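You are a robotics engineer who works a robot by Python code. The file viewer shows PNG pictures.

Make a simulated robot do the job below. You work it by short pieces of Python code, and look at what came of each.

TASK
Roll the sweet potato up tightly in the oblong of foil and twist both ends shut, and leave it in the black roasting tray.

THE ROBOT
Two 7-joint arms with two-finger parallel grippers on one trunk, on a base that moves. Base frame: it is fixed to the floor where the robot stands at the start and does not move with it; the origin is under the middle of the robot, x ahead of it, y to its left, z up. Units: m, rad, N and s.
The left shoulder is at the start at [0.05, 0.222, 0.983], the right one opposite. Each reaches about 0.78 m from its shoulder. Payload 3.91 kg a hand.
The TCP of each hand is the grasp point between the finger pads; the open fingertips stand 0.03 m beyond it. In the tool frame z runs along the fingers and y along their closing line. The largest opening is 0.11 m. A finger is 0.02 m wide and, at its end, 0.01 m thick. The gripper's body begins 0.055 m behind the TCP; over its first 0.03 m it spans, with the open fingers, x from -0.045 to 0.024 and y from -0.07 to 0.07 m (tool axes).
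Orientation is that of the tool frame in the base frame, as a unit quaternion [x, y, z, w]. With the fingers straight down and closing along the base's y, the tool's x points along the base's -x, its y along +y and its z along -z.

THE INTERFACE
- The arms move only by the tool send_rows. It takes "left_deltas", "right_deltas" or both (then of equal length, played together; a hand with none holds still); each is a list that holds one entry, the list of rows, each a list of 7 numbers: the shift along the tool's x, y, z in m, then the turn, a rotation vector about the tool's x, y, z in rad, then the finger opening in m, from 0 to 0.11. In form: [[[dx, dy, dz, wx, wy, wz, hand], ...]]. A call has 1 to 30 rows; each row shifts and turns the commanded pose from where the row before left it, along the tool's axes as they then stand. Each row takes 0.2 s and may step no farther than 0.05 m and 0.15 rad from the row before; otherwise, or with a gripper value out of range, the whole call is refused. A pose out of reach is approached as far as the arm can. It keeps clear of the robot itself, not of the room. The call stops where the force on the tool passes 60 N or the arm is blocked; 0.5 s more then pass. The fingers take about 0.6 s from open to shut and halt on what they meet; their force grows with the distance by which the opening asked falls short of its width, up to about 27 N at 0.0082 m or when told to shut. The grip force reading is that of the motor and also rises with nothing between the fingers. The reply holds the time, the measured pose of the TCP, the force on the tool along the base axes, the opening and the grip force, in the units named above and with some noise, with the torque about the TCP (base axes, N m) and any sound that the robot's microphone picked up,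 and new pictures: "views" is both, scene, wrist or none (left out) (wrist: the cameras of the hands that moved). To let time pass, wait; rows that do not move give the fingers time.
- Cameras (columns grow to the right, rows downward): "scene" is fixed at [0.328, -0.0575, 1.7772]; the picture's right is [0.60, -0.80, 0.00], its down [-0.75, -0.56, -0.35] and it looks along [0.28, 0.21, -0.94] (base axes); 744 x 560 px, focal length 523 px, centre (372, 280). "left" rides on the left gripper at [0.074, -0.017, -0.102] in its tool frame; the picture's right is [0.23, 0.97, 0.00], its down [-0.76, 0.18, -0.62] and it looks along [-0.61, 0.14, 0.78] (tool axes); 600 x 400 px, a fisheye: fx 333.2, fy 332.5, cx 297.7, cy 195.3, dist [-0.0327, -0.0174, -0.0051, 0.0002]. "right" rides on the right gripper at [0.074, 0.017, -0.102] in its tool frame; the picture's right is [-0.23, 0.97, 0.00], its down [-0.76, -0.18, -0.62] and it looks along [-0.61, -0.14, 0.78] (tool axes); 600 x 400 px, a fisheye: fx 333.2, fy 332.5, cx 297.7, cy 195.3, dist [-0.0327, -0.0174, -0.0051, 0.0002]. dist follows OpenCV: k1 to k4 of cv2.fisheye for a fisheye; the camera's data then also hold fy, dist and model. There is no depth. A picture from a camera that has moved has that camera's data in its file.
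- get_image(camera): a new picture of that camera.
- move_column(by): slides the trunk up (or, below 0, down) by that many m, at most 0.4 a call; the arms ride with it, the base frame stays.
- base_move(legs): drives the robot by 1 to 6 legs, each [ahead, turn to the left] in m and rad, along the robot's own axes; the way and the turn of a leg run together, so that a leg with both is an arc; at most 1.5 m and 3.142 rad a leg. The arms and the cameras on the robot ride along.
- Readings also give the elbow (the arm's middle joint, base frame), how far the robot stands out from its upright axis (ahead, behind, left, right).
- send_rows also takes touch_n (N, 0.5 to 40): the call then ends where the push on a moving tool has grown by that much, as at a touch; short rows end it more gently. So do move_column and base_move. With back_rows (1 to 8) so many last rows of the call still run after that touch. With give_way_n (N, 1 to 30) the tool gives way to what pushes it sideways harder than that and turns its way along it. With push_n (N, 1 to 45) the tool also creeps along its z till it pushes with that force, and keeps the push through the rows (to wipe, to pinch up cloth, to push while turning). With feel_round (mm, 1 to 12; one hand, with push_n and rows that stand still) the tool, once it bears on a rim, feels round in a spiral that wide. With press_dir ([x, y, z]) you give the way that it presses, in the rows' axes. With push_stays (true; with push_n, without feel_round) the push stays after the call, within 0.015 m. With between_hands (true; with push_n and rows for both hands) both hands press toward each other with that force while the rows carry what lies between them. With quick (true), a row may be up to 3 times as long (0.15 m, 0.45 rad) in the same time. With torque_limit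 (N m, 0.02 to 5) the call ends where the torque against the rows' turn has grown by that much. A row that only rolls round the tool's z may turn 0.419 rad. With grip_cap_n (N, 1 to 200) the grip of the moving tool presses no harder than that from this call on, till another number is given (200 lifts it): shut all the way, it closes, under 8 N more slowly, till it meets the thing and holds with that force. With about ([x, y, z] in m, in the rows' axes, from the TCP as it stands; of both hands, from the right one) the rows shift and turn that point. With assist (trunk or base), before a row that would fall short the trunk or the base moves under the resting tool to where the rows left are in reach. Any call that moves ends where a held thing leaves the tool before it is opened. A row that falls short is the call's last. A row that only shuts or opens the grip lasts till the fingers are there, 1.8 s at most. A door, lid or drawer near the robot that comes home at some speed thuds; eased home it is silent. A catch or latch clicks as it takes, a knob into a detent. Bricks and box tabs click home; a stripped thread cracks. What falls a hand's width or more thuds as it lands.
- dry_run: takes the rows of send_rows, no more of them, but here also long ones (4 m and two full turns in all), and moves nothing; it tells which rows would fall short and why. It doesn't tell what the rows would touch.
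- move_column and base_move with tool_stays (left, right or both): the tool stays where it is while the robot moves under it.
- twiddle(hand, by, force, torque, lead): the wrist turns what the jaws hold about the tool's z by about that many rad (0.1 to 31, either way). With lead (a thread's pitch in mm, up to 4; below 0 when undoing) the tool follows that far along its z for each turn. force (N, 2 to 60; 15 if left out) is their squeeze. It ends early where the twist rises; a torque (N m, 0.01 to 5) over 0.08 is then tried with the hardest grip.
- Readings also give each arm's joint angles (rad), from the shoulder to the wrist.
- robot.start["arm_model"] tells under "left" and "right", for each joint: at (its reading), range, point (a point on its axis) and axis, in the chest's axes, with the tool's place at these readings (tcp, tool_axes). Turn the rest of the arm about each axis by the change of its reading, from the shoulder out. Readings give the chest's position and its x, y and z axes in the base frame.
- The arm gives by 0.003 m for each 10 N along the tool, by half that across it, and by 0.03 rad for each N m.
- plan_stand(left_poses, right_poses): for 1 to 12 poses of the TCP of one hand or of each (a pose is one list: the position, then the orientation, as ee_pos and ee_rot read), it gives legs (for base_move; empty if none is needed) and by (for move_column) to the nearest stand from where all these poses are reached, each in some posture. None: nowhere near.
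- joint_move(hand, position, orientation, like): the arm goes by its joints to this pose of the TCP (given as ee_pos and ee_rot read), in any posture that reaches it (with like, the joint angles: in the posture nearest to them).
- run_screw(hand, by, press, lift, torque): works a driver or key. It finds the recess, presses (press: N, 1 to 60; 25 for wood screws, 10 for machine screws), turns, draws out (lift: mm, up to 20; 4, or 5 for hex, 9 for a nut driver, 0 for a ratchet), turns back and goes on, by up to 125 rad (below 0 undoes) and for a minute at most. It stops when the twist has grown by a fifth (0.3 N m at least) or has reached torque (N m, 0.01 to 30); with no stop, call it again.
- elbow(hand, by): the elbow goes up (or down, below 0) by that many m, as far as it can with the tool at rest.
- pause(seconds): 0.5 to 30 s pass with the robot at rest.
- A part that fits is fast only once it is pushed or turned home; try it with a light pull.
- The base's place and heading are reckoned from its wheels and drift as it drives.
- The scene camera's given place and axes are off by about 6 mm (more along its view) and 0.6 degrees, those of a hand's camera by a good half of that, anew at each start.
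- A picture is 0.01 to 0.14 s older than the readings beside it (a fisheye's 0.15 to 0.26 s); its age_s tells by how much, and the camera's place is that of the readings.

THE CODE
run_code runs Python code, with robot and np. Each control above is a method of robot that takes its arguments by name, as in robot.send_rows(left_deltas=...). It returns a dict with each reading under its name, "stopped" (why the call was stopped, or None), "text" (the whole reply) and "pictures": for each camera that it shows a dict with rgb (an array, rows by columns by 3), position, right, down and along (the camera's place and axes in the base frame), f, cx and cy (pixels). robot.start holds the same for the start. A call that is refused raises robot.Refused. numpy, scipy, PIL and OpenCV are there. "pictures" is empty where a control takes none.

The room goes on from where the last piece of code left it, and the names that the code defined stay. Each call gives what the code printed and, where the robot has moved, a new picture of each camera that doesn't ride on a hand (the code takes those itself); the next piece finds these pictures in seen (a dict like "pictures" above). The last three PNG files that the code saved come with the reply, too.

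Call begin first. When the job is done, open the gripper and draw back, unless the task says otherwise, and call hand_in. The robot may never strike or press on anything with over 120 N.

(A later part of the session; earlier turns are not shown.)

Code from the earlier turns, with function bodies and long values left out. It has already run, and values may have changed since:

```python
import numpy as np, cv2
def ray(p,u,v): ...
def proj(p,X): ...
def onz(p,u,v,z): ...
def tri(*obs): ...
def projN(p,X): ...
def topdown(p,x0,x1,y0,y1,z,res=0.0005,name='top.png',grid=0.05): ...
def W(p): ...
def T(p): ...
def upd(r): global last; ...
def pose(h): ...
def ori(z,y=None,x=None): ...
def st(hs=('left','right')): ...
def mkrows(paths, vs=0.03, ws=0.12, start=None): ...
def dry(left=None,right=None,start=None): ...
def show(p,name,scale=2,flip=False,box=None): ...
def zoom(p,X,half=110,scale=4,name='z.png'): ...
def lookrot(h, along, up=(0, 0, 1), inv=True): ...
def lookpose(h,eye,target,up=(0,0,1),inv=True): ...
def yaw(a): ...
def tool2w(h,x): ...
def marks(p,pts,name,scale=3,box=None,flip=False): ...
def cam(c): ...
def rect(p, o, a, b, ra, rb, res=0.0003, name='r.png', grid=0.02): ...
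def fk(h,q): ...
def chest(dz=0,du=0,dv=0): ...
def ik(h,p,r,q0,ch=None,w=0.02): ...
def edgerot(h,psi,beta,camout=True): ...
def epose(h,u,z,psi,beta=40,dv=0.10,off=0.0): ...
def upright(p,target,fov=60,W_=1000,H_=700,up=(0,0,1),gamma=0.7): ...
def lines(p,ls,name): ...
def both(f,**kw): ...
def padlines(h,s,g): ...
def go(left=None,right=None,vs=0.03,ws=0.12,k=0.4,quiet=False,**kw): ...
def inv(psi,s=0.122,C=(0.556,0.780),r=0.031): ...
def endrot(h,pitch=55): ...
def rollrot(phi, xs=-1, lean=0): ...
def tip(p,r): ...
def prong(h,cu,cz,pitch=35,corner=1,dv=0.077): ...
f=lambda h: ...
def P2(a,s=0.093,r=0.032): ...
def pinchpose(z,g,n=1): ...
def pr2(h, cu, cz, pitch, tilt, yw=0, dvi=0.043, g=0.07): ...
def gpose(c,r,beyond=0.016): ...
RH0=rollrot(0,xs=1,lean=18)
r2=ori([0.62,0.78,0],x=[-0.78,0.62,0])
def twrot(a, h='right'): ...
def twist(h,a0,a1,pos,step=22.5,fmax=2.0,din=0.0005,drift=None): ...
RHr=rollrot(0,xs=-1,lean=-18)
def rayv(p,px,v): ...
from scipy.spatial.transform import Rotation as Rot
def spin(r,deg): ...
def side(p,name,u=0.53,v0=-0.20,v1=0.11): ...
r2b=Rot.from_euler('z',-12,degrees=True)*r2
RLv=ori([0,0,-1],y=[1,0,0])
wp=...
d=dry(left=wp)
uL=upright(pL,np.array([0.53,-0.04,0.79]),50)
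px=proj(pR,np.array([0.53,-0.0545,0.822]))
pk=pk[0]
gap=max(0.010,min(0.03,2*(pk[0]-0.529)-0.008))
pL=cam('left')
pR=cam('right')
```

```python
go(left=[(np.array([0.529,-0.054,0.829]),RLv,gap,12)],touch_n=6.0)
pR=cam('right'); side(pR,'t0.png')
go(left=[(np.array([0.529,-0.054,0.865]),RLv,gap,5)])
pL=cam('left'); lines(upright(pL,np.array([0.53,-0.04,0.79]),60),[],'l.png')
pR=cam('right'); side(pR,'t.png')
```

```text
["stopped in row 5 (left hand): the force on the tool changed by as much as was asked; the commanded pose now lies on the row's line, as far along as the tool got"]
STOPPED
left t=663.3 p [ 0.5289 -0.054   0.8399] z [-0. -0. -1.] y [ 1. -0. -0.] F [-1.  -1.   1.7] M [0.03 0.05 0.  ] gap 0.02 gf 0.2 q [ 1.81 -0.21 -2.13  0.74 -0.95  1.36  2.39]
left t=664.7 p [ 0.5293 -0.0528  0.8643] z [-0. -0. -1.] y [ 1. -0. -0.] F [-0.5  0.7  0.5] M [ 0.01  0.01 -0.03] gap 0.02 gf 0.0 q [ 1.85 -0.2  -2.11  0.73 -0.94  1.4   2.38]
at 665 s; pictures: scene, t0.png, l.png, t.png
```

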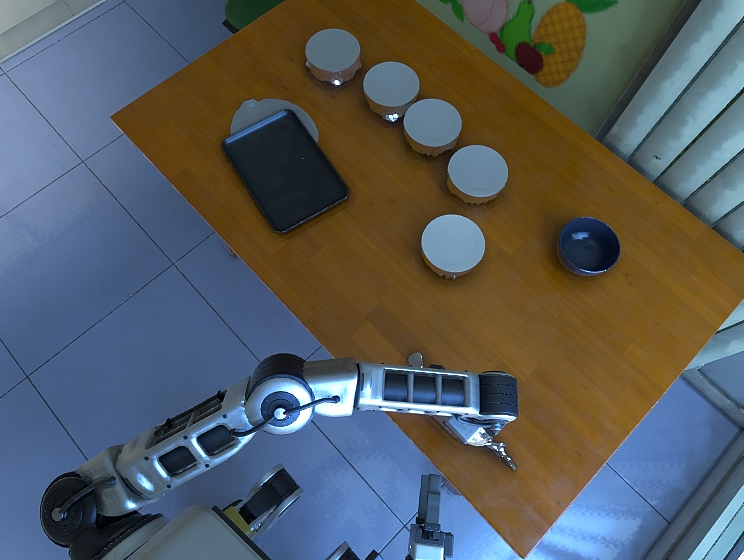

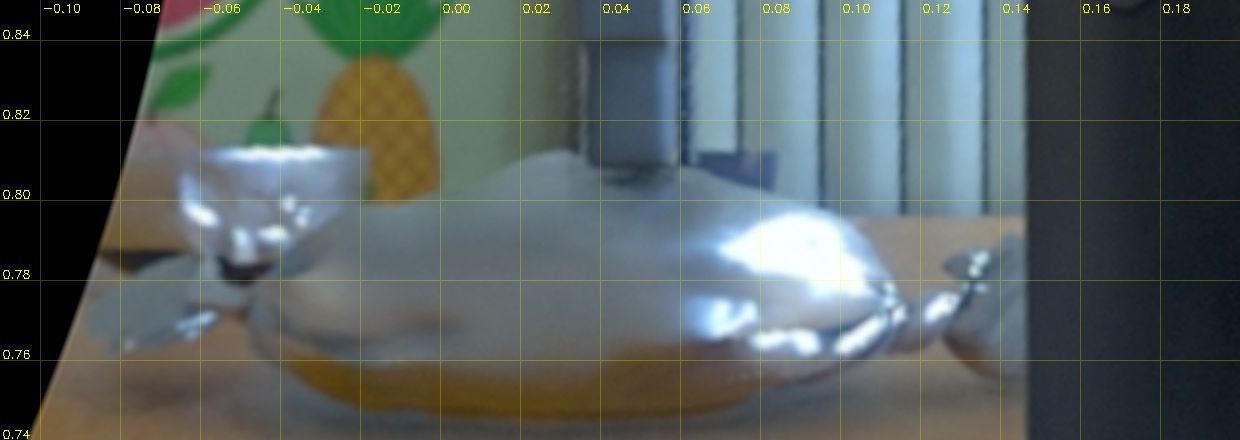

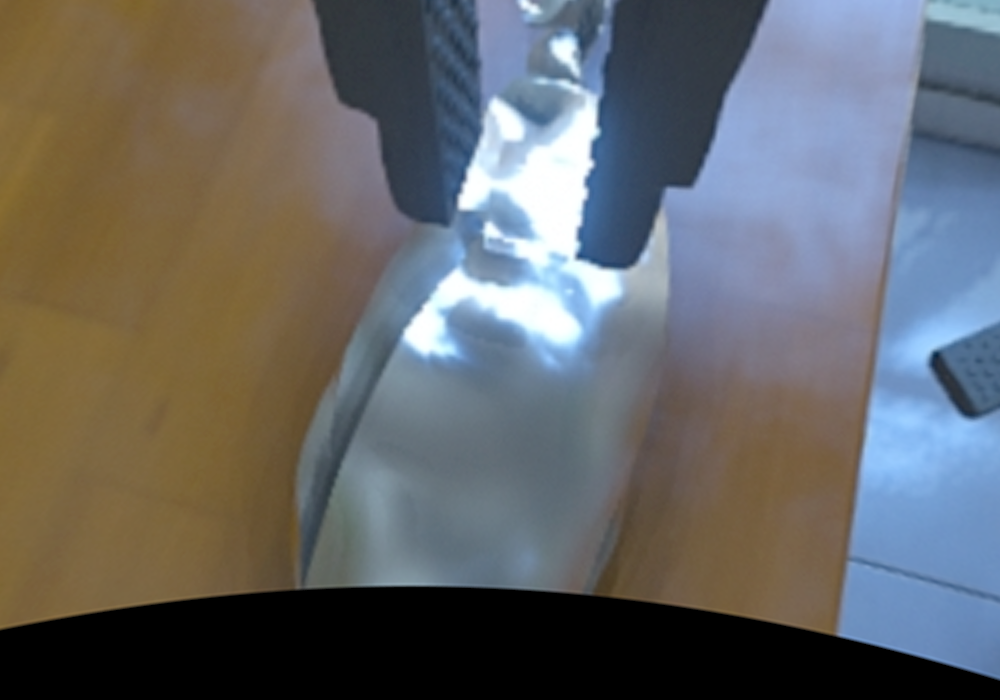

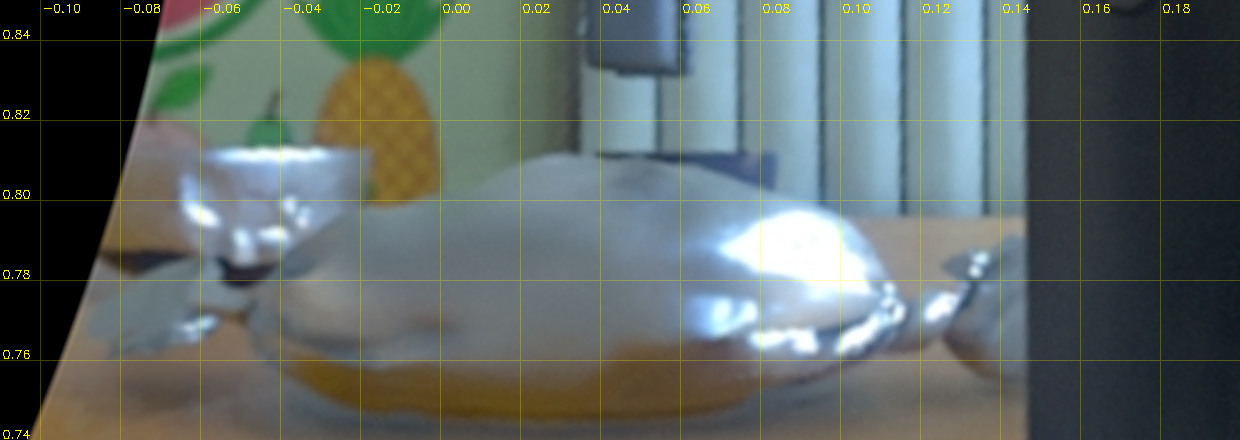

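```python
for v,g in [(-0.030,0.022),(-0.012,0.026),(-0.070,0.022)]:
    go(left=[(np.array([0.529,v,0.86]),RLv,g,4),(np.array([0.529,v,0.848]),RLv,g,2)],quiet=True)
    go(left=[(np.array([0.529,v,0.822]),RLv,g,14)],touch_n=5.0)
    go(left=[(np.array([0.529,v,0.86]),RLv,g,4)],quiet=True)
go(left=[(np.array([0.53,0.02,0.89]),RLv,0.10,5)])
pL=cam('left'); lines(upright(pL,np.array([0.53,-0.04,0.79]),50),[],'l.png')
pR=cam('right'); side(pR,'t.png')
```

```text
["stopped in row 8 (left hand): the force on the tool changed by as much as was asked; the commanded pose now lies on the row's line, as far along as the tool got"]
STOPPED
left t=668.5 p [ 0.5288 -0.0289  0.8398] z [ 0.01  0.   -1.  ] y [ 1.   -0.    0.01] F [0.6 0.  1.5] M [-0.04  0.01 -0.02] gap 0.0223 gf 0.2 q [ 1.84 -0.12 -2.13  0.87 -0.97  1.32  2.41]
["stopped in row 10 (left hand): the force on the tool changed by as much as was asked; the commanded pose now lies on the row's line, as far along as the tool got"]
STOPPED
left t=673.9 p [ 0.5294 -0.0136  0.8362] z [-0.01 -0.   -1.  ] y [ 1.   -0.   -0.01] F [0.5 0.7 0.6] M [ 0.01 -0.01 -0.03] gap 0.026 gf 0.3 q [ 1.84 -0.07 -2.13  0.92 -0.98  1.31  2.4 ]
["stopped in row 9 (left hand): the force on the tool changed by as much as was asked; the commanded pose now lies on the row's line, as far along as the tool got"]
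STOPPED
left t=679.1 p [ 0.53   -0.0702  0.8365] z [ 0.  0. -1.] y [ 1. -0.  0.] F [-0.1 -0.4  1.3] M [-0.03  0.06  0.  ] gap 0.0217 gf 0.3 q [ 1.77 -0.28 -2.11  0.63 -0.98  1.4   2.37]
left t=681.6 p [0.5297 0.0217 0.889 ] z [ 0.01  0.   -1.  ] y [1.   0.   0.01] F [ 0.5 -0.2 -0.5] M [-0.    0.01  0.04] gap 0.0999 gf 0.0 q [ 1.96  0.05 -2.09  1.03 -0.98  1.37  2.4 ]
at 682 s; pictures: scene, l.png, t.png
```

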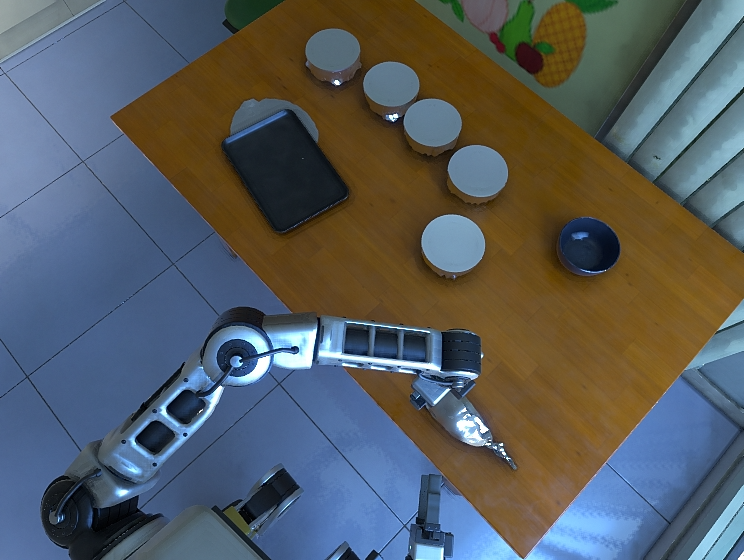

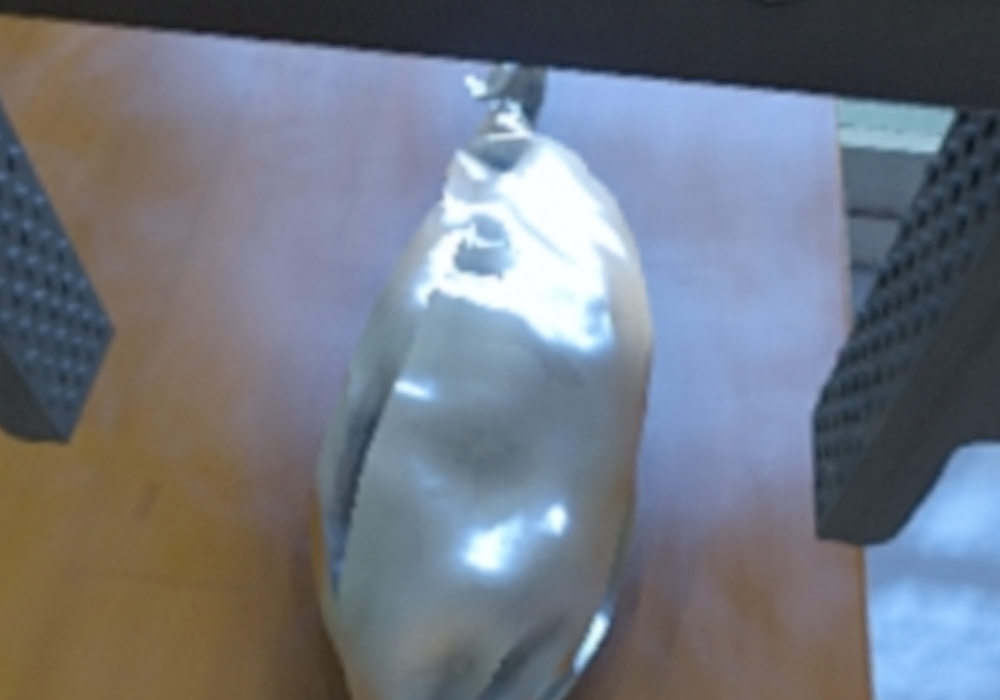

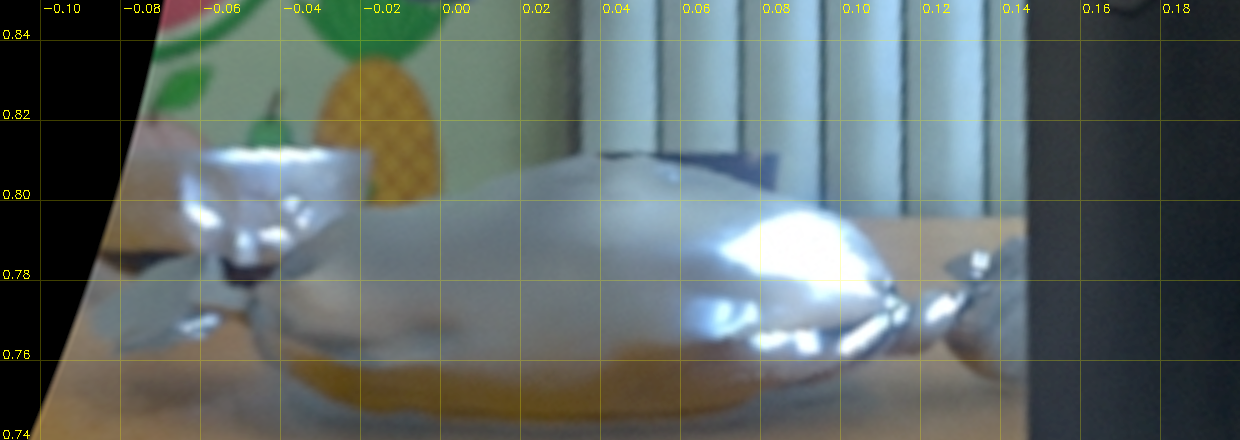

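```python
rF=ori([0.05,-0.45,-0.89],x=[1,0.25,0])
tpF=np.array([0.60,0.0,0.85])
print(tpF+rF.apply([0.074,-0.017,-0.102]), rF.apply([-0.61,0.14,0.78]))
wp=[(np.array([0.57,0.03,0.90]),rF,0.10),(tpF,rF,0.10)]
d=dry(left=wp)
if 'short' not in d['text']:
    go(left=wp)
    pL=cam('left'); lines(upright(pL,np.array([0.53,-0.04,0.78]),75),[],'l.png')
```

```text
[0.6634 0.0766 0.9292] [-0.5254 -0.6043 -0.5991]
every row is in reach
left t=685.1 p [0.6001 0.0004 0.8495] z [ 0.05 -0.45 -0.89] y [ 0.22 -0.87  0.45] F [ 0.3 -0.   0.7] M [ 0.03 -0.02 -0.01] gap 0.0999 gf 0.1 q [ 1.62  0.08 -1.74  0.67 -1.03  1.23  0.73]
at 685 s; pictures: scene, l.png
```

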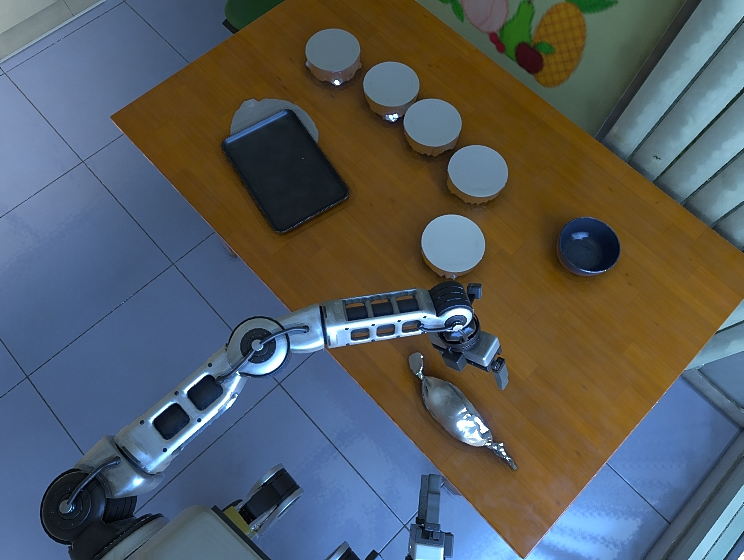

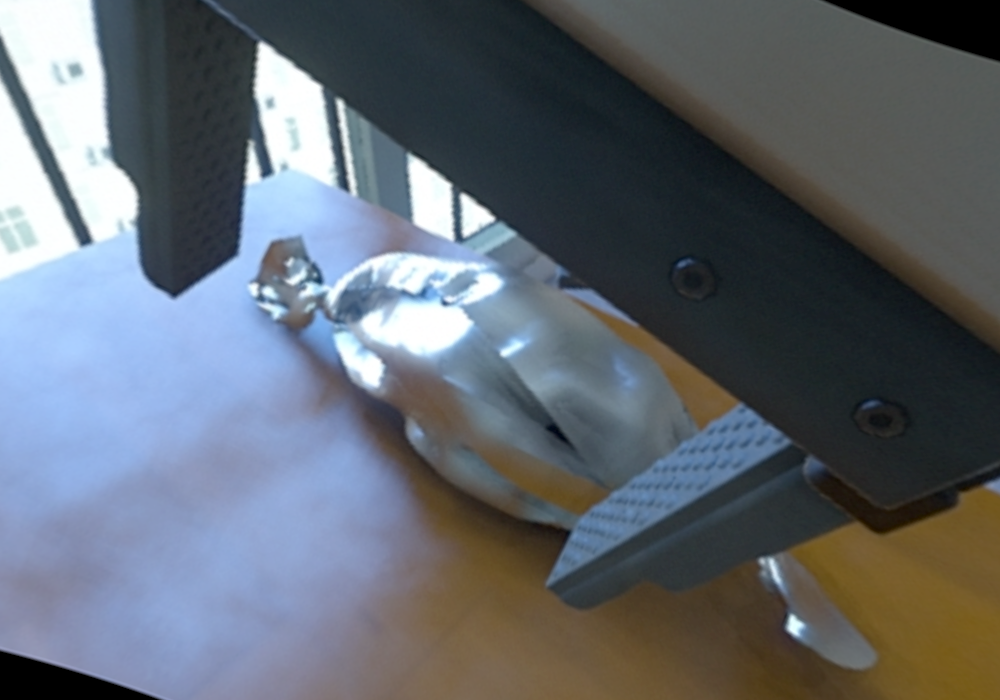

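```python
go(left=[(np.array([0.57,0.06,0.92]),rF,0.10),(np.array([0.52,0.16,0.95]),RH0,0.10)])
go(right=[(np.array([0.385,-0.10,0.86]),r2b,0.11),(np.array([0.40,-0.14,0.93]),r2,0.10),(np.array([0.50,-0.16,0.93]),RHr,0.10)])
p2=cam('scene'); topdown(p2,0.45,0.62,-0.22,0.14,0.78,0.0003,'t.png',0.02)
pR=cam('right'); topdown(pR,0.45,0.62,-0.22,0.14,0.78,0.0003,'r.png',0.02)
pL=cam('left'); topdown(pL,0.45,0.62,-0.22,0.14,0.78,0.0003,'l.png',0.02)
```

```text
left t=688.7 p [0.5182 0.1607 0.9509] z [-0.   -0.31 -0.95] y [ 1.    0.01 -0.  ] F [-0.4 -0.3  0.1] M [-0.02  0.02  0.01] gap 0.0999 gf 0.0 q [ 2.05  0.59 -1.99  1.3  -0.9   1.37  2.17]
right t=694.3 p [ 0.4982 -0.1606  0.9283] z [-0.01  0.31 -0.95] y [-1.    0.    0.01] F [-0.1 -0.4 -0.2] M [ 0.01  0.03 -0.01] gap 0.0999 gf 0.2 q [ 1.75  0.7  -1.58  1.44 -1.22  1.48  2.33]
at 694 s; pictures: scene, t.png, r.png, l.png
```

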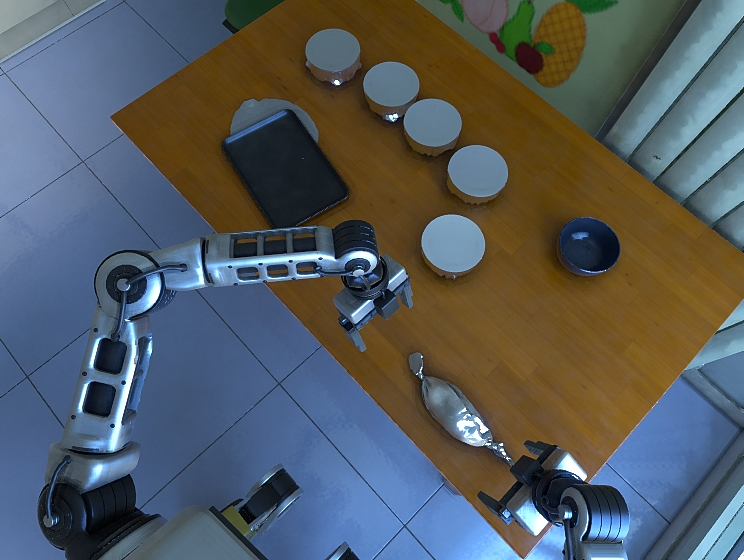

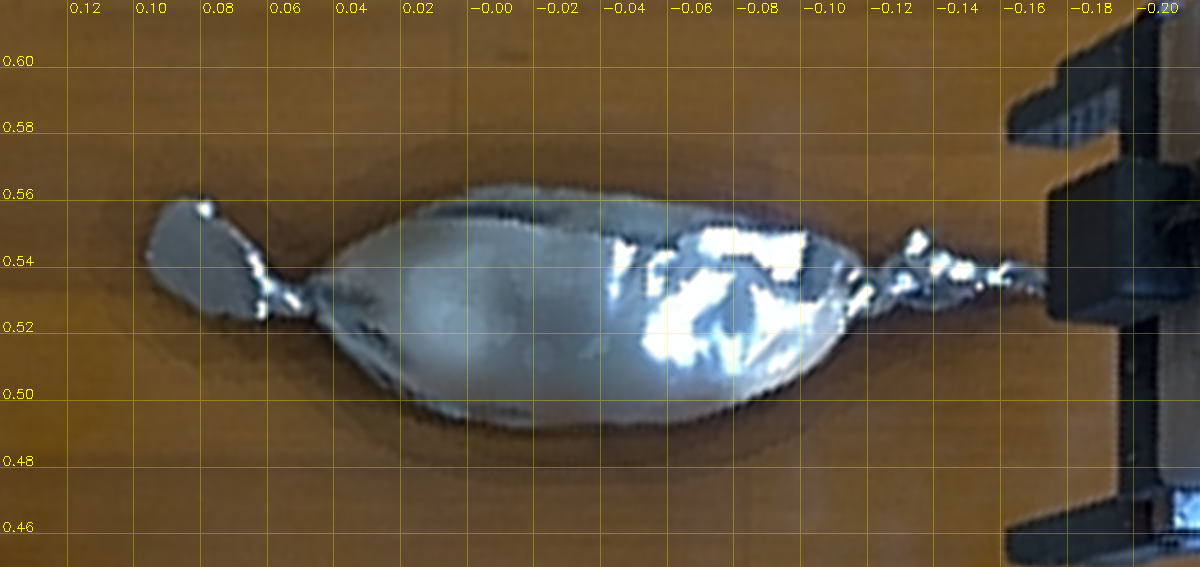

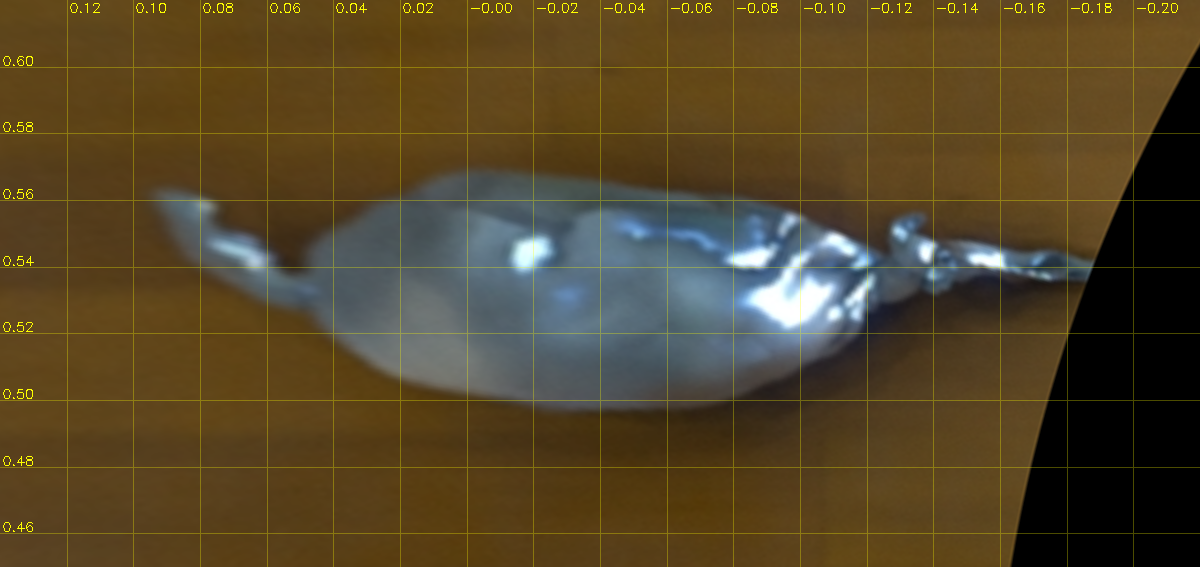

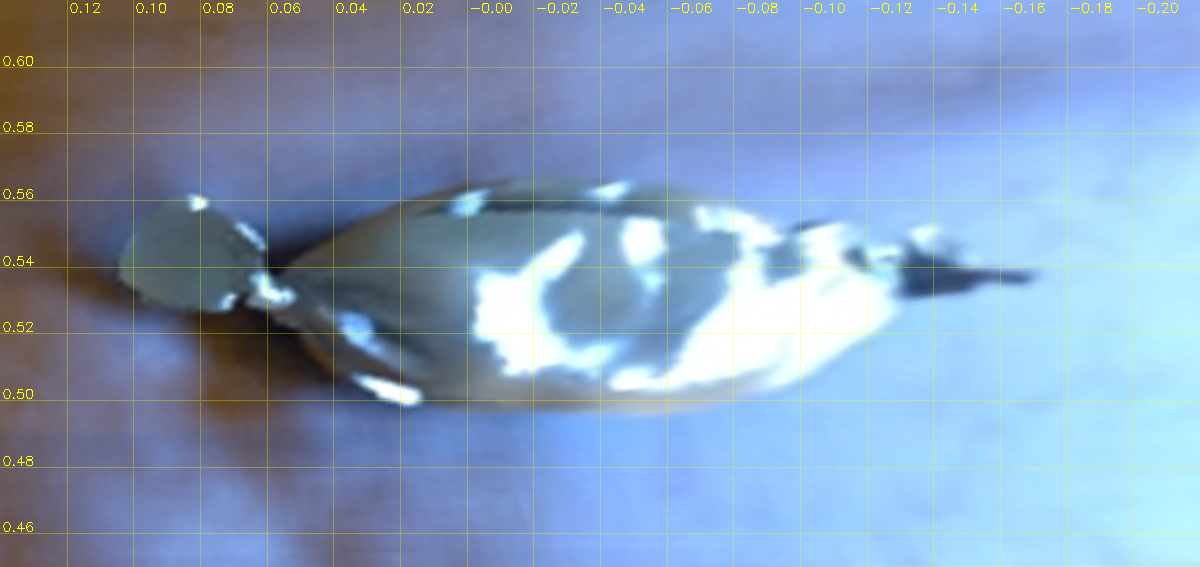

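```python
def tilt(r,deg): return Rot.from_euler('y',-deg,degrees=True)*r
def lean_l(deg): return ori([0,-np.sin(np.radians(deg)),-np.cos(np.radians(deg))],y=[1,0,0])
def lean_r(deg): return ori([0,np.sin(np.radians(deg)),-np.cos(np.radians(deg))],y=[-1,0,0])
c=np.array([0.530,-0.052,0.779])
tp=gpose(c,RHr,0.016)[0]
go(right=[(tp+np.array([0,-0.02,0.06]),RHr,0.095),(tp,RHr,0.095,6)],vs=0.02)
go(right=[(None,None,0.072,4),(None,None,0.05,6),(None,None,0.05,3)],grip_cap_n=18)
c2=np.array([0.53,-0.052,0.88])
go(right=[(gpose(c2,RHr,0.016)[0],RHr,0.05,8),(gpose(c2,tilt(RHr,38),0.016)[0],tilt(RHr,38),0.05,8)])
pL=cam('left'); lines(upright(pL,np.array([0.53,-0.03,0.88]),50),[],'l.png')
p2=cam('scene'); topdown(p2,0.45,0.62,-0.22,0.14,0.88,0.0003,'t.png',0.02)
```

```text
right t=697.0 p [ 0.5309 -0.0568  0.7923] z [-0.    0.31 -0.95] y [-1. -0.  0.] F [-0.1  0.3  0.2] M [-0.01  0.05  0.01] gap 0.0952 gf 0.0 q [ 1.51  0.37 -1.66  1.2  -1.35  1.22  2.34]
right t=700.6 p [ 0.531  -0.0571  0.7926] z [-0.    0.31 -0.95] y [-1. -0.  0.] F [-1.2  0.3  0.6] M [ 0.03  0.01 -0.01] gap 0.0649 gf 15.9 q [ 1.51  0.37 -1.66  1.2  -1.35  1.22  2.35]
right t=704.2 p [ 0.5207 -0.0558  0.8914] z [ 0.59  0.31 -0.75] y [-0.79  0.   -0.62] F [ 0.   0.5 -2.5] M [-0.03 -0.01 -0.02] gap 0.0649 gf 16.5 q [ 1.71  0.61 -1.74  1.85 -2.05  0.96  2.9 ]
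at 705 s; pictures: scene, l.png, t.png
```

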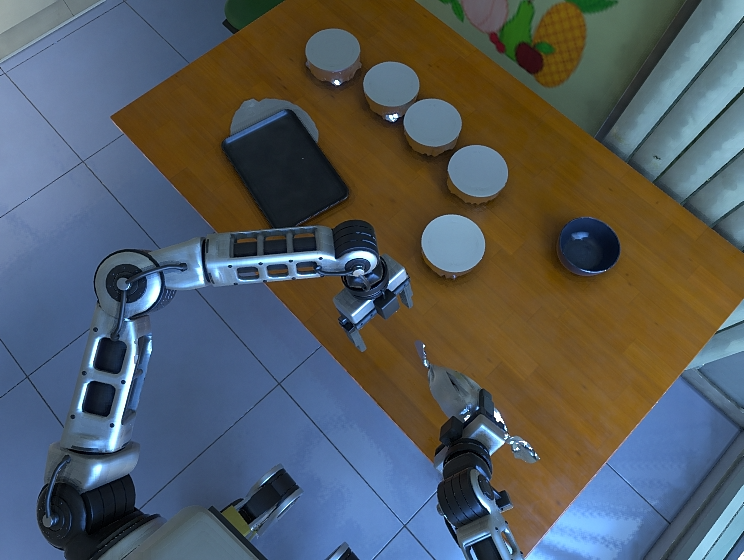

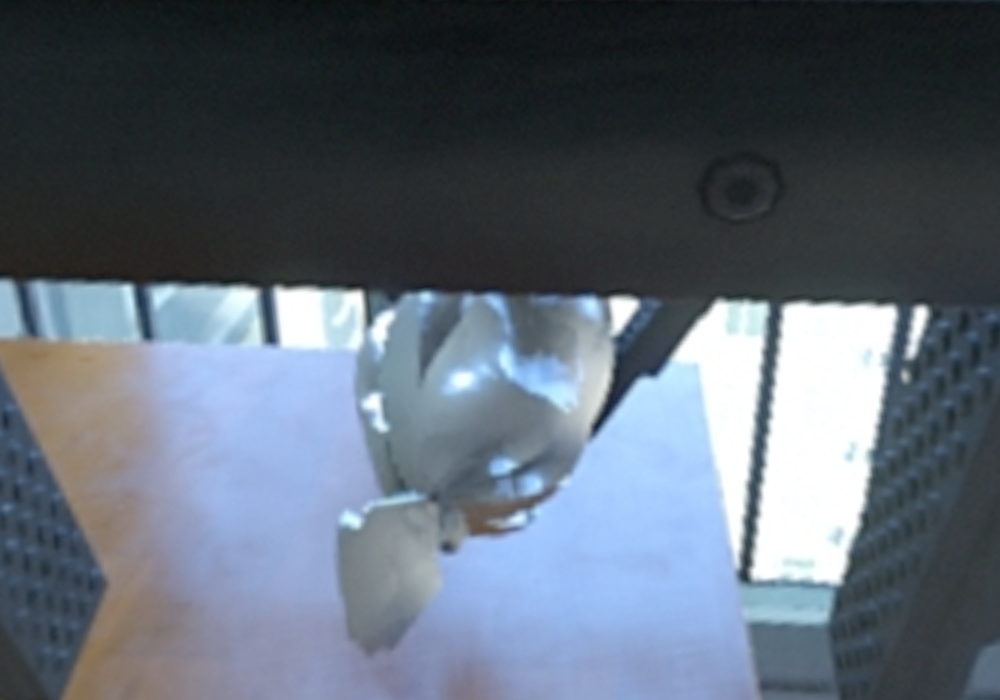

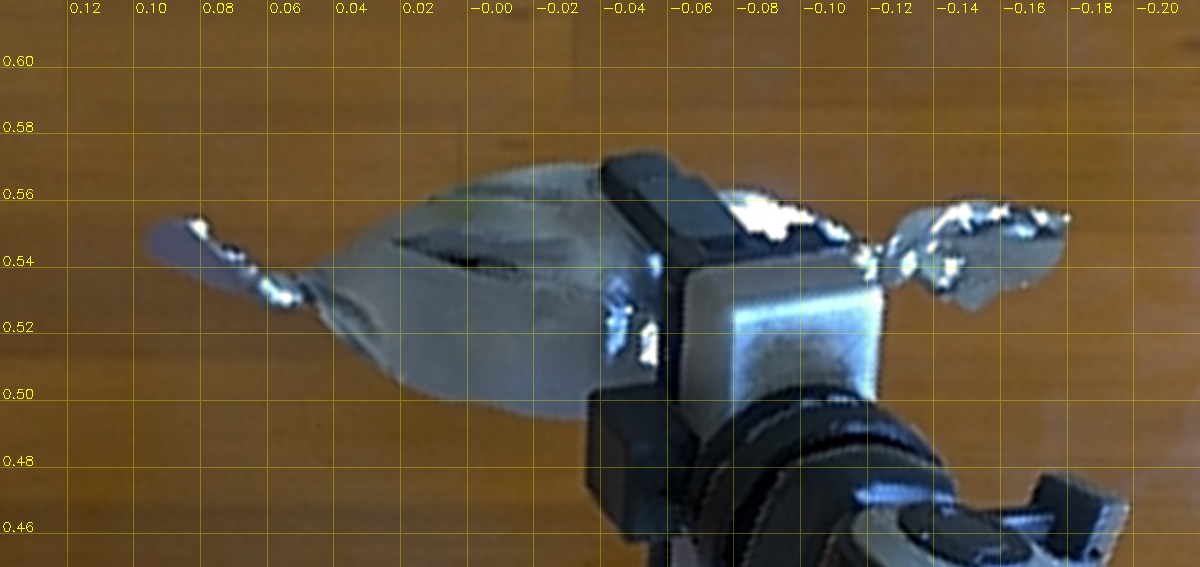

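```python
def crimp(h,c,r,op=0.09,cap=5,beyond=0.018,lo=0.03):
    tp=gpose(c,r,beyond)[0]
    go(**{h:[(tp,r,op,4)]},quiet=True,vs=0.02)
    go(**{h:[(None,None,0.07,3),(None,None,lo,6),(None,None,lo,4)]},grip_cap_n=cap)
    go(**{h:[(None,None,op,5)]},quiet=True)
L35=lean_l(35)
c=np.array([0.531,0.02,0.88])
wp=[(gpose(c,L35,0.018)[0]-0.05*L35.apply([0,0,1]),L35,0.09),(gpose(c+np.array([0,-0.035,0]),L35,0.018)[0],L35,0.09)]
d=dry(left=wp)
go(left=wp[:1])
go(left=[(gpose(c,L35,0.018)[0],L35,0.09,4)])
crimp('left',np.array([0.531,-0.015,0.88]),L35)
st()
pL=cam('left'); lines(upright(pL,np.array([0.53,-0.01,0.88]),70),[],'l.png')
```

```text
every row is in reach
left t=706.1 p [0.5311 0.0548 0.9305] z [ 0.   -0.57 -0.82] y [1. 0. 0.] F [-0.3  1.4  0.1] M [ 0.01  0.   -0.03] gap 0.09 gf 0.1 q [ 1.87  0.48 -1.86  1.27 -0.79  1.12  2.18]
left t=707.4 p [0.531  0.0273 0.89  ] z [ 0.   -0.57 -0.82] y [1. 0. 0.] F [-0.5  0.2 -0.2] M [ 0.05 -0.01  0.01] gap 0.09 gf 0.1 q [ 1.8   0.42 -1.88  1.26 -0.82  1.03  2.2 ]
left t=713.1 p [ 0.5304 -0.0069  0.8896] z [-0.01 -0.57 -0.82] y [ 1.   -0.01 -0.01] F [-2.6  1.3  0.6] M [ 0.04  0.01 -0.08] gap 0.0613 gf 6.5 q [ 1.79  0.32 -1.87  1.2  -0.81  1.02  2.23]
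left t=714.8 p [ 0.5309 -0.007   0.8895] z [ 0.   -0.58 -0.82] y [ 1.  0. -0.] F [0.5 0.8 0.7] M [-0.02 -0.    0.04] gap 0.0903 gf 0.1 q [ 1.79  0.33 -1.87  1.21 -0.82  1.    2.23]
right t=714.8 p [ 0.5206 -0.0556  0.8921] z [ 0.58  0.31 -0.75] y [-0.79  0.   -0.61] F [ 0.4 -0.  -1.3] M [-0.06  0.02 -0.02] gap 0.0649 gf 15.8 q [ 1.73  0.61 -1.73  1.85 -2.03  0.97  2.89]
at 715 s; pictures: scene, l.png
```

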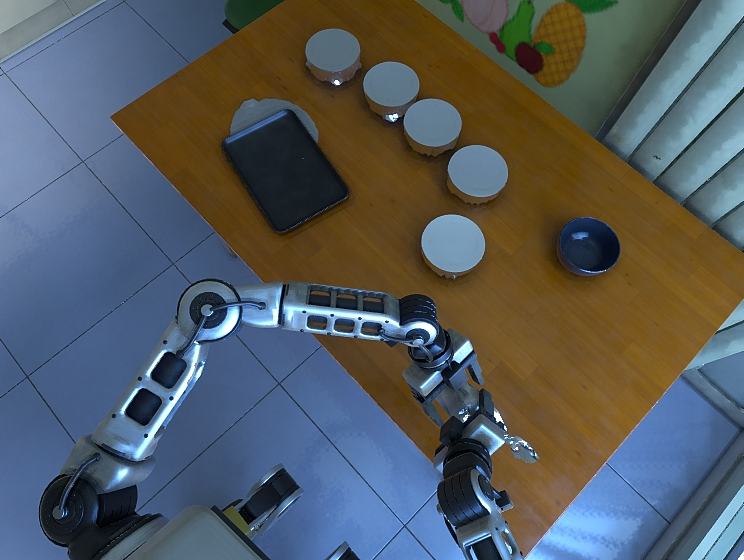

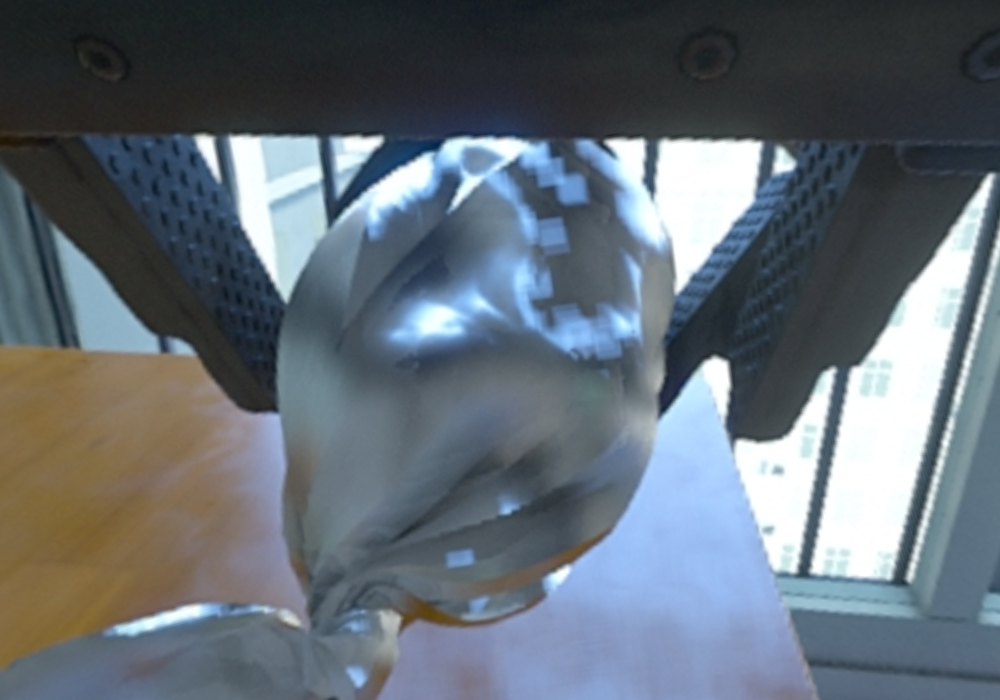

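```python
for u,v in [(0.529,-0.017),(0.5295,0.003),(0.530,0.02)]:
    crimp('left',np.array([u,v,0.878]),L35)
go(left=[(np.array([0.53,0.09,0.93]),L35,0.10,5)])
st()
pL=cam('left'); lines(upright(pL,np.array([0.53,-0.01,0.88]),50),[],'l.png')
p2=cam('scene'); topdown(p2,0.45,0.62,-0.22,0.14,0.88,0.0003,'t.png',0.02)
```

```text
left t=720.7 p [ 0.5289 -0.0101  0.8889] z [ 0.   -0.57 -0.82] y [1. 0. 0.] F [-0.3  1.2 -0.6] M [ 0.    0.   -0.04] gap 0.0618 gf 4.6 q [ 1.79  0.32 -1.88  1.22 -0.82  1.    2.24]
left t=727.7 p [0.5295 0.009  0.8869] z [-0.   -0.57 -0.82] y [ 1. -0. -0.] F [-0.8  2.   0.1] M [ 0.03  0.01 -0.05] gap 0.0505 gf 5.7 q [ 1.79  0.37 -1.88  1.24 -0.82  1.01  2.22]
left t=735.1 p [0.5322 0.0266 0.8887] z [ 0.   -0.57 -0.82] y [1. 0. 0.] F [-0.7  0.8 -0.1] M [-0.   -0.03 -0.03] gap 0.0407 gf 4.3 q [ 1.79  0.42 -1.87  1.25 -0.82  1.03  2.19]
left t=738.6 p [0.5308 0.0898 0.931 ] z [ 0.   -0.58 -0.82] y [1. 0. 0.] F [0.4 0.6 0.3] M [-0.02  0.03 -0.04] gap 0.0992 gf 0.0 q [ 1.86  0.57 -1.85  1.29 -0.8   1.16  2.13]
left t=738.6 p [0.5308 0.0898 0.931 ] z [ 0.   -0.58 -0.82] y [1. 0. 0.] F [0.4 0.6 0.3] M [-0.02  0.03 -0.04] gap 0.0992 gf 0.0 q [ 1.86  0.57 -1.85  1.29 -0.8   1.16  2.13]
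right t=738.6 p [ 0.5207 -0.0556  0.8922] z [ 0.58  0.31 -0.75] y [-0.79  0.   -0.61] F [ 0.4 -0.6 -2.9] M [-0.05  0.03  0.  ] gap 0.0649 gf 16.1 q [ 1.73  0.61 -1.73  1.85 -2.03  0.97  2.89]
at 739 s; pictures: scene, l.png, t.png
```

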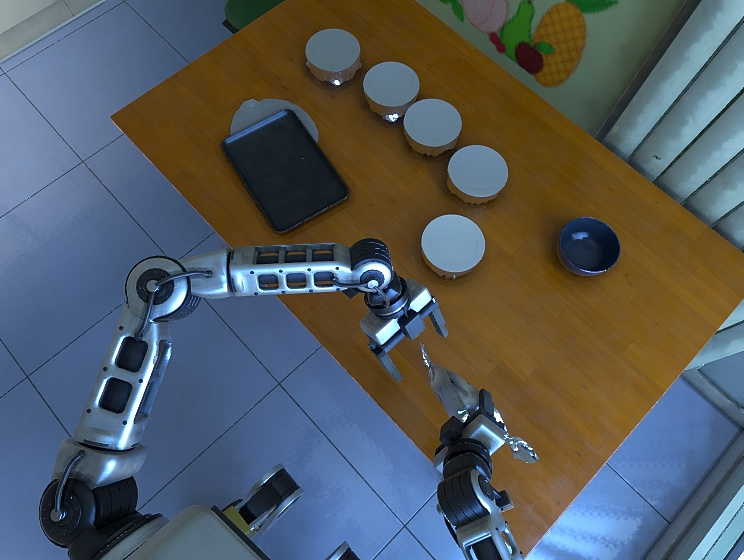

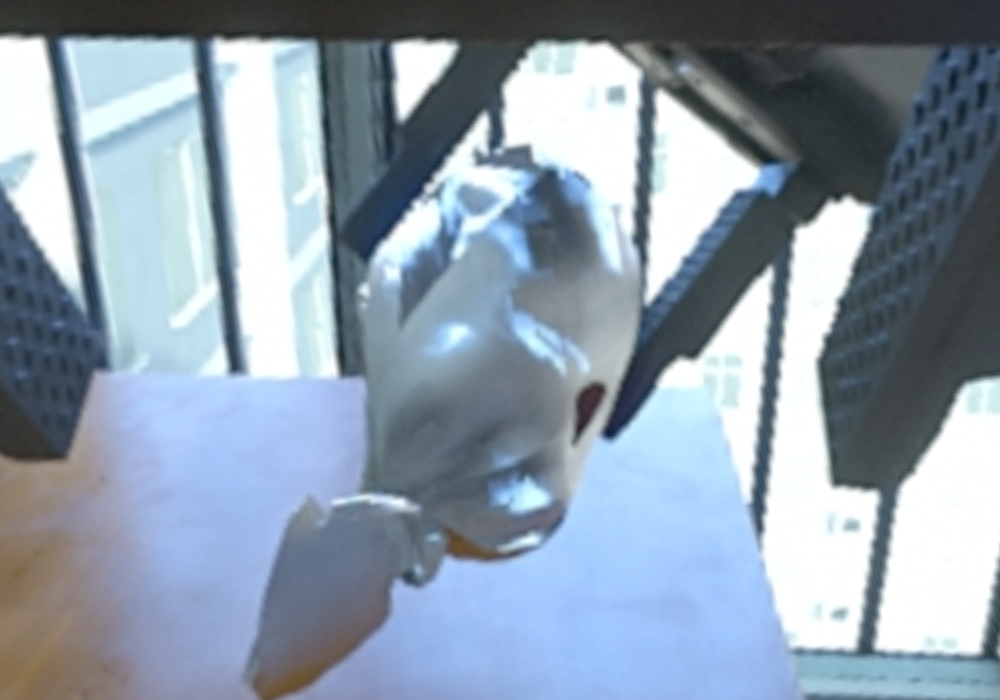

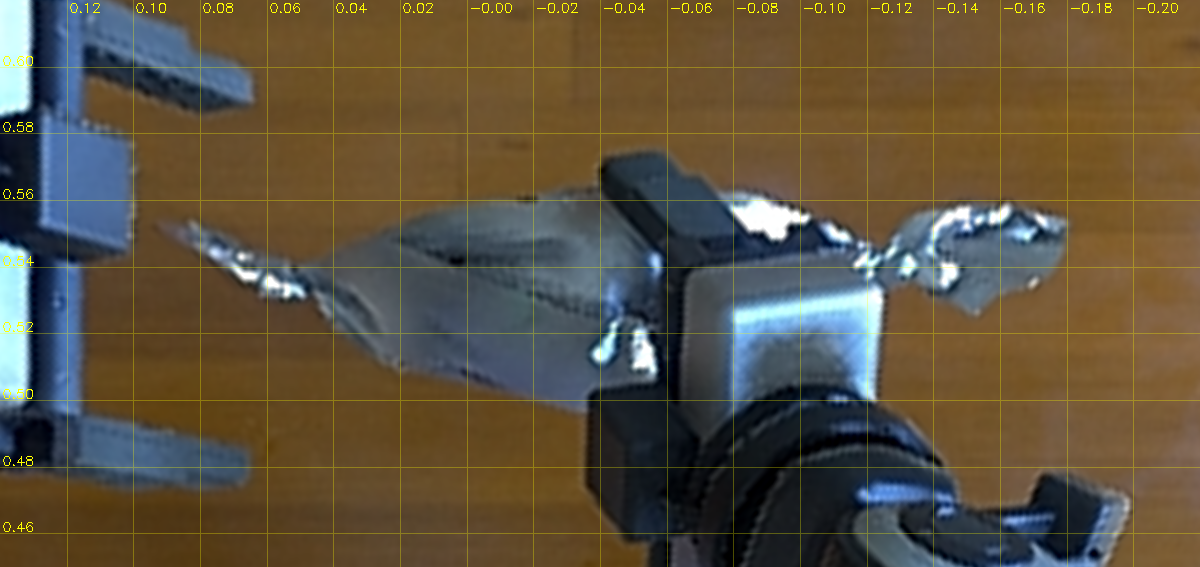

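```python
go(right=[(gpose(c2,RHr,0.016)[0],RHr,0.05,8)])
pL=cam('left'); lines(upright(pL,np.array([0.53,-0.01,0.88]),50),[],'l0.png')
LT=tilt(L35,45)
c=np.array([0.530,0.02,0.879])
wp=[(gpose(c,LT,0.018)[0]-0.06*LT.apply([0,0,1]),LT,0.09),(gpose(c,LT,0.018)[0],LT,0.09),(gpose(c+np.array([0,-0.035,0]),LT,0.018)[0],LT,0.09)]
d=dry(left=wp)
if 'short' not in d['text']:
    go(left=wp[:1])
    pL=cam('left'); lines(upright(pL,np.array([0.53,-0.01,0.88]),60),[],'l.png')
p2=cam('scene'); topdown(p2,0.45,0.62,-0.22,0.14,0.88,0.0003,'t.png',0.02)
```

```text
right t=740.8 p [ 0.5288 -0.0563  0.8929] z [ 0.    0.31 -0.95] y [-1. -0. -0.] F [-0.2  0.4 -2.2] M [-0.03 -0.01 -0.04] gap 0.0649 gf 16.1 q [ 1.69  0.38 -1.59  1.23 -1.27  1.39  2.4 ]
every row is in reach
left t=742.9 p [0.4873 0.0625 0.9199] z [ 0.58 -0.58 -0.58] y [0.71 0.   0.71] F [ 0.8  0.  -0.3] M [ 0.01 -0.03 -0.02] gap 0.0897 gf 0.1 q [ 1.98  0.78 -2.05  2.05 -2.12  0.48  3.  ]
at 744 s; pictures: scene, l0.png, l.png, t.png
```

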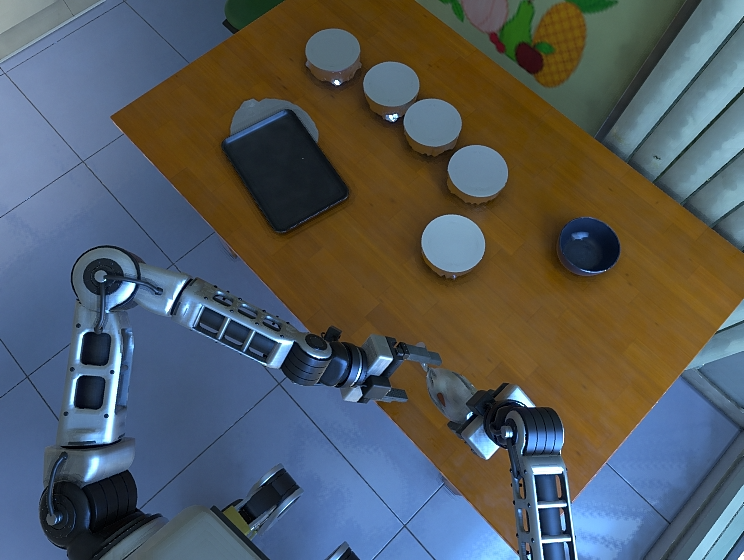

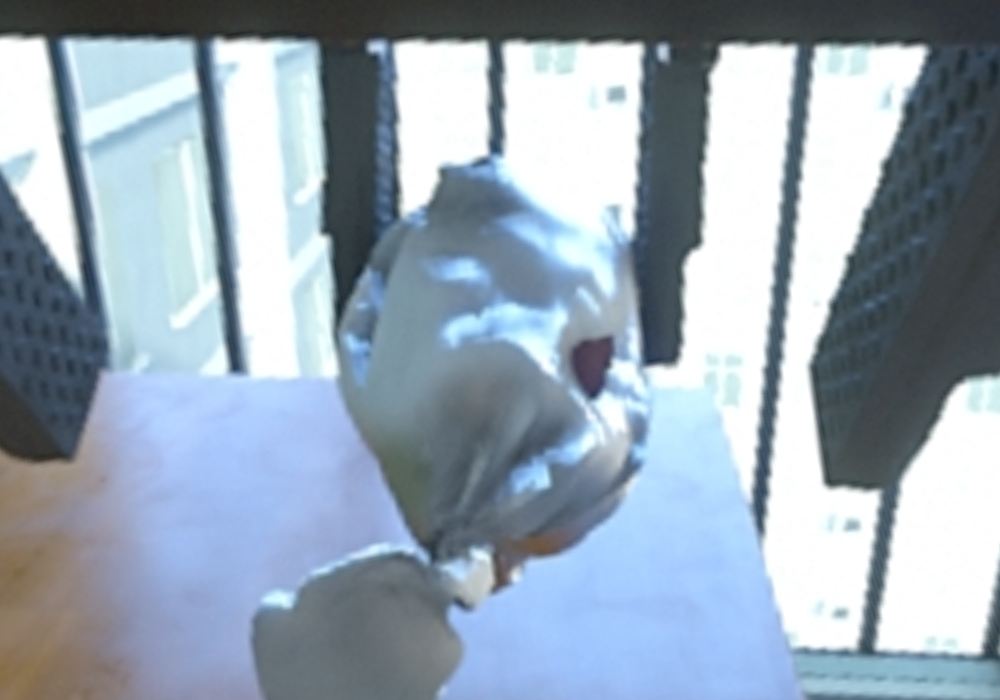

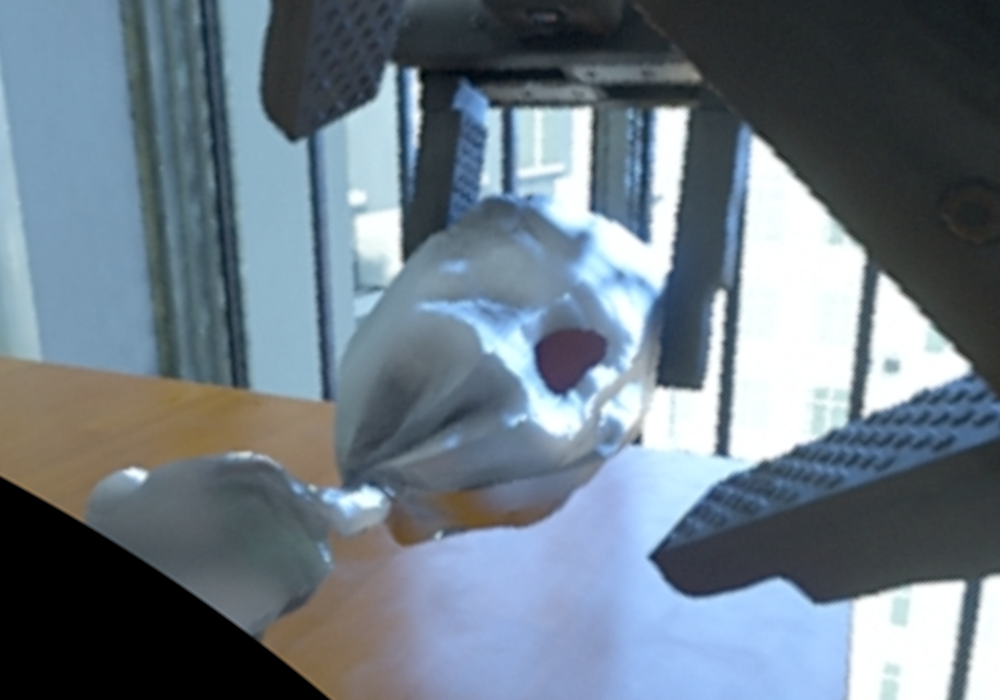

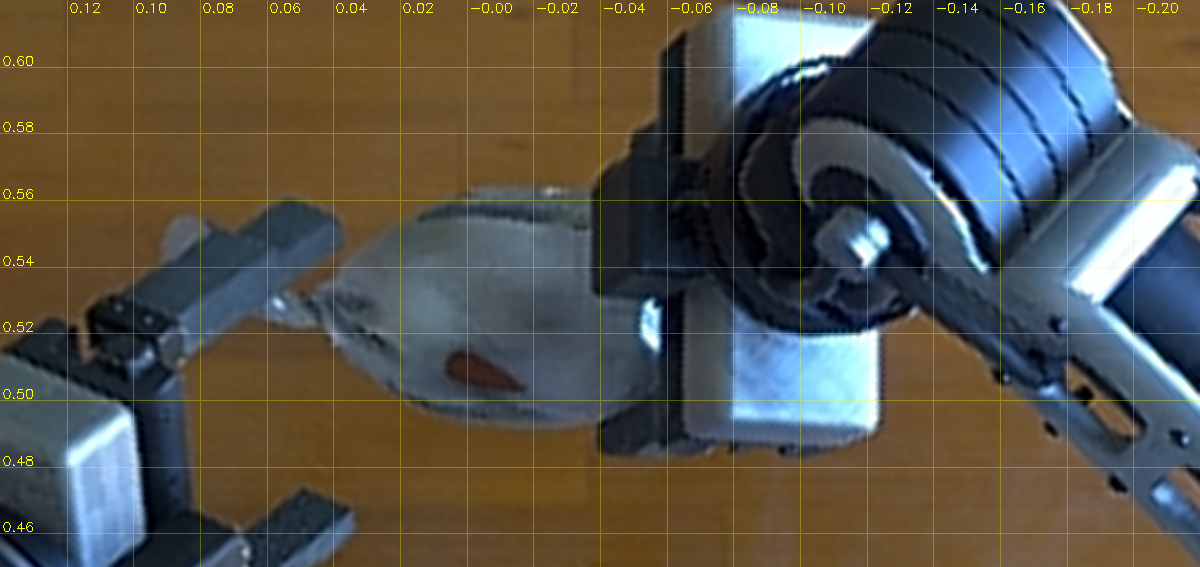

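```python
c=np.array([0.530,0.004,0.879])
tp=gpose(c,LT,0.018)[0]
go(left=[(tp,LT,0.09,6)],vs=0.02)
go(left=[(None,None,0.066,6),(None,None,0.066,3)],grip_cap_n=3)
pL=cam('left'); lines(upright(pL,np.array([0.53,0.0,0.88]),70),[],'l0.png')
go(left=[(None,None,0.058,4),(None,None,0.058,4)],grip_cap_n=3)
pL=cam('left'); lines(upright(pL,np.array([0.53,0.0,0.88]),70),[],'l.png')
p2=cam('scene'); topdown(p2,0.45,0.62,-0.22,0.14,0.88,0.0003,'t.png',0.02)
```

```text
left t=745.1 p [0.5221 0.0116 0.8842] z [ 0.58 -0.58 -0.58] y [0.71 0.   0.71] F [0.2 0.5 0.3] M [-0.02 -0.01  0.02] gap 0.0897 gf 0.0 q [ 1.76  0.6  -1.9   1.84 -2.21  0.52  3.01]
left t=748.0 p [0.5224 0.0112 0.8843] z [ 0.58 -0.57 -0.58] y [ 0.7  -0.    0.71] F [-0.2 -0.3 -0.5] M [ 0.01 -0.01 -0.03] gap 0.0649 gf 0.1 q [ 1.76  0.6  -1.9   1.84 -2.22  0.53  3.01]
left t=749.8 p [0.5221 0.0119 0.884 ] z [ 0.58 -0.58 -0.58] y [ 0.7  -0.    0.71] F [ 1.2  0.1 -0.3] M [-0.04  0.   -0.01] gap 0.0597 gf 0.0 q [ 1.76  0.61 -1.9   1.85 -2.22  0.53  3.01]
at 750 s; pictures: scene, l0.png, l.png, t.png
```

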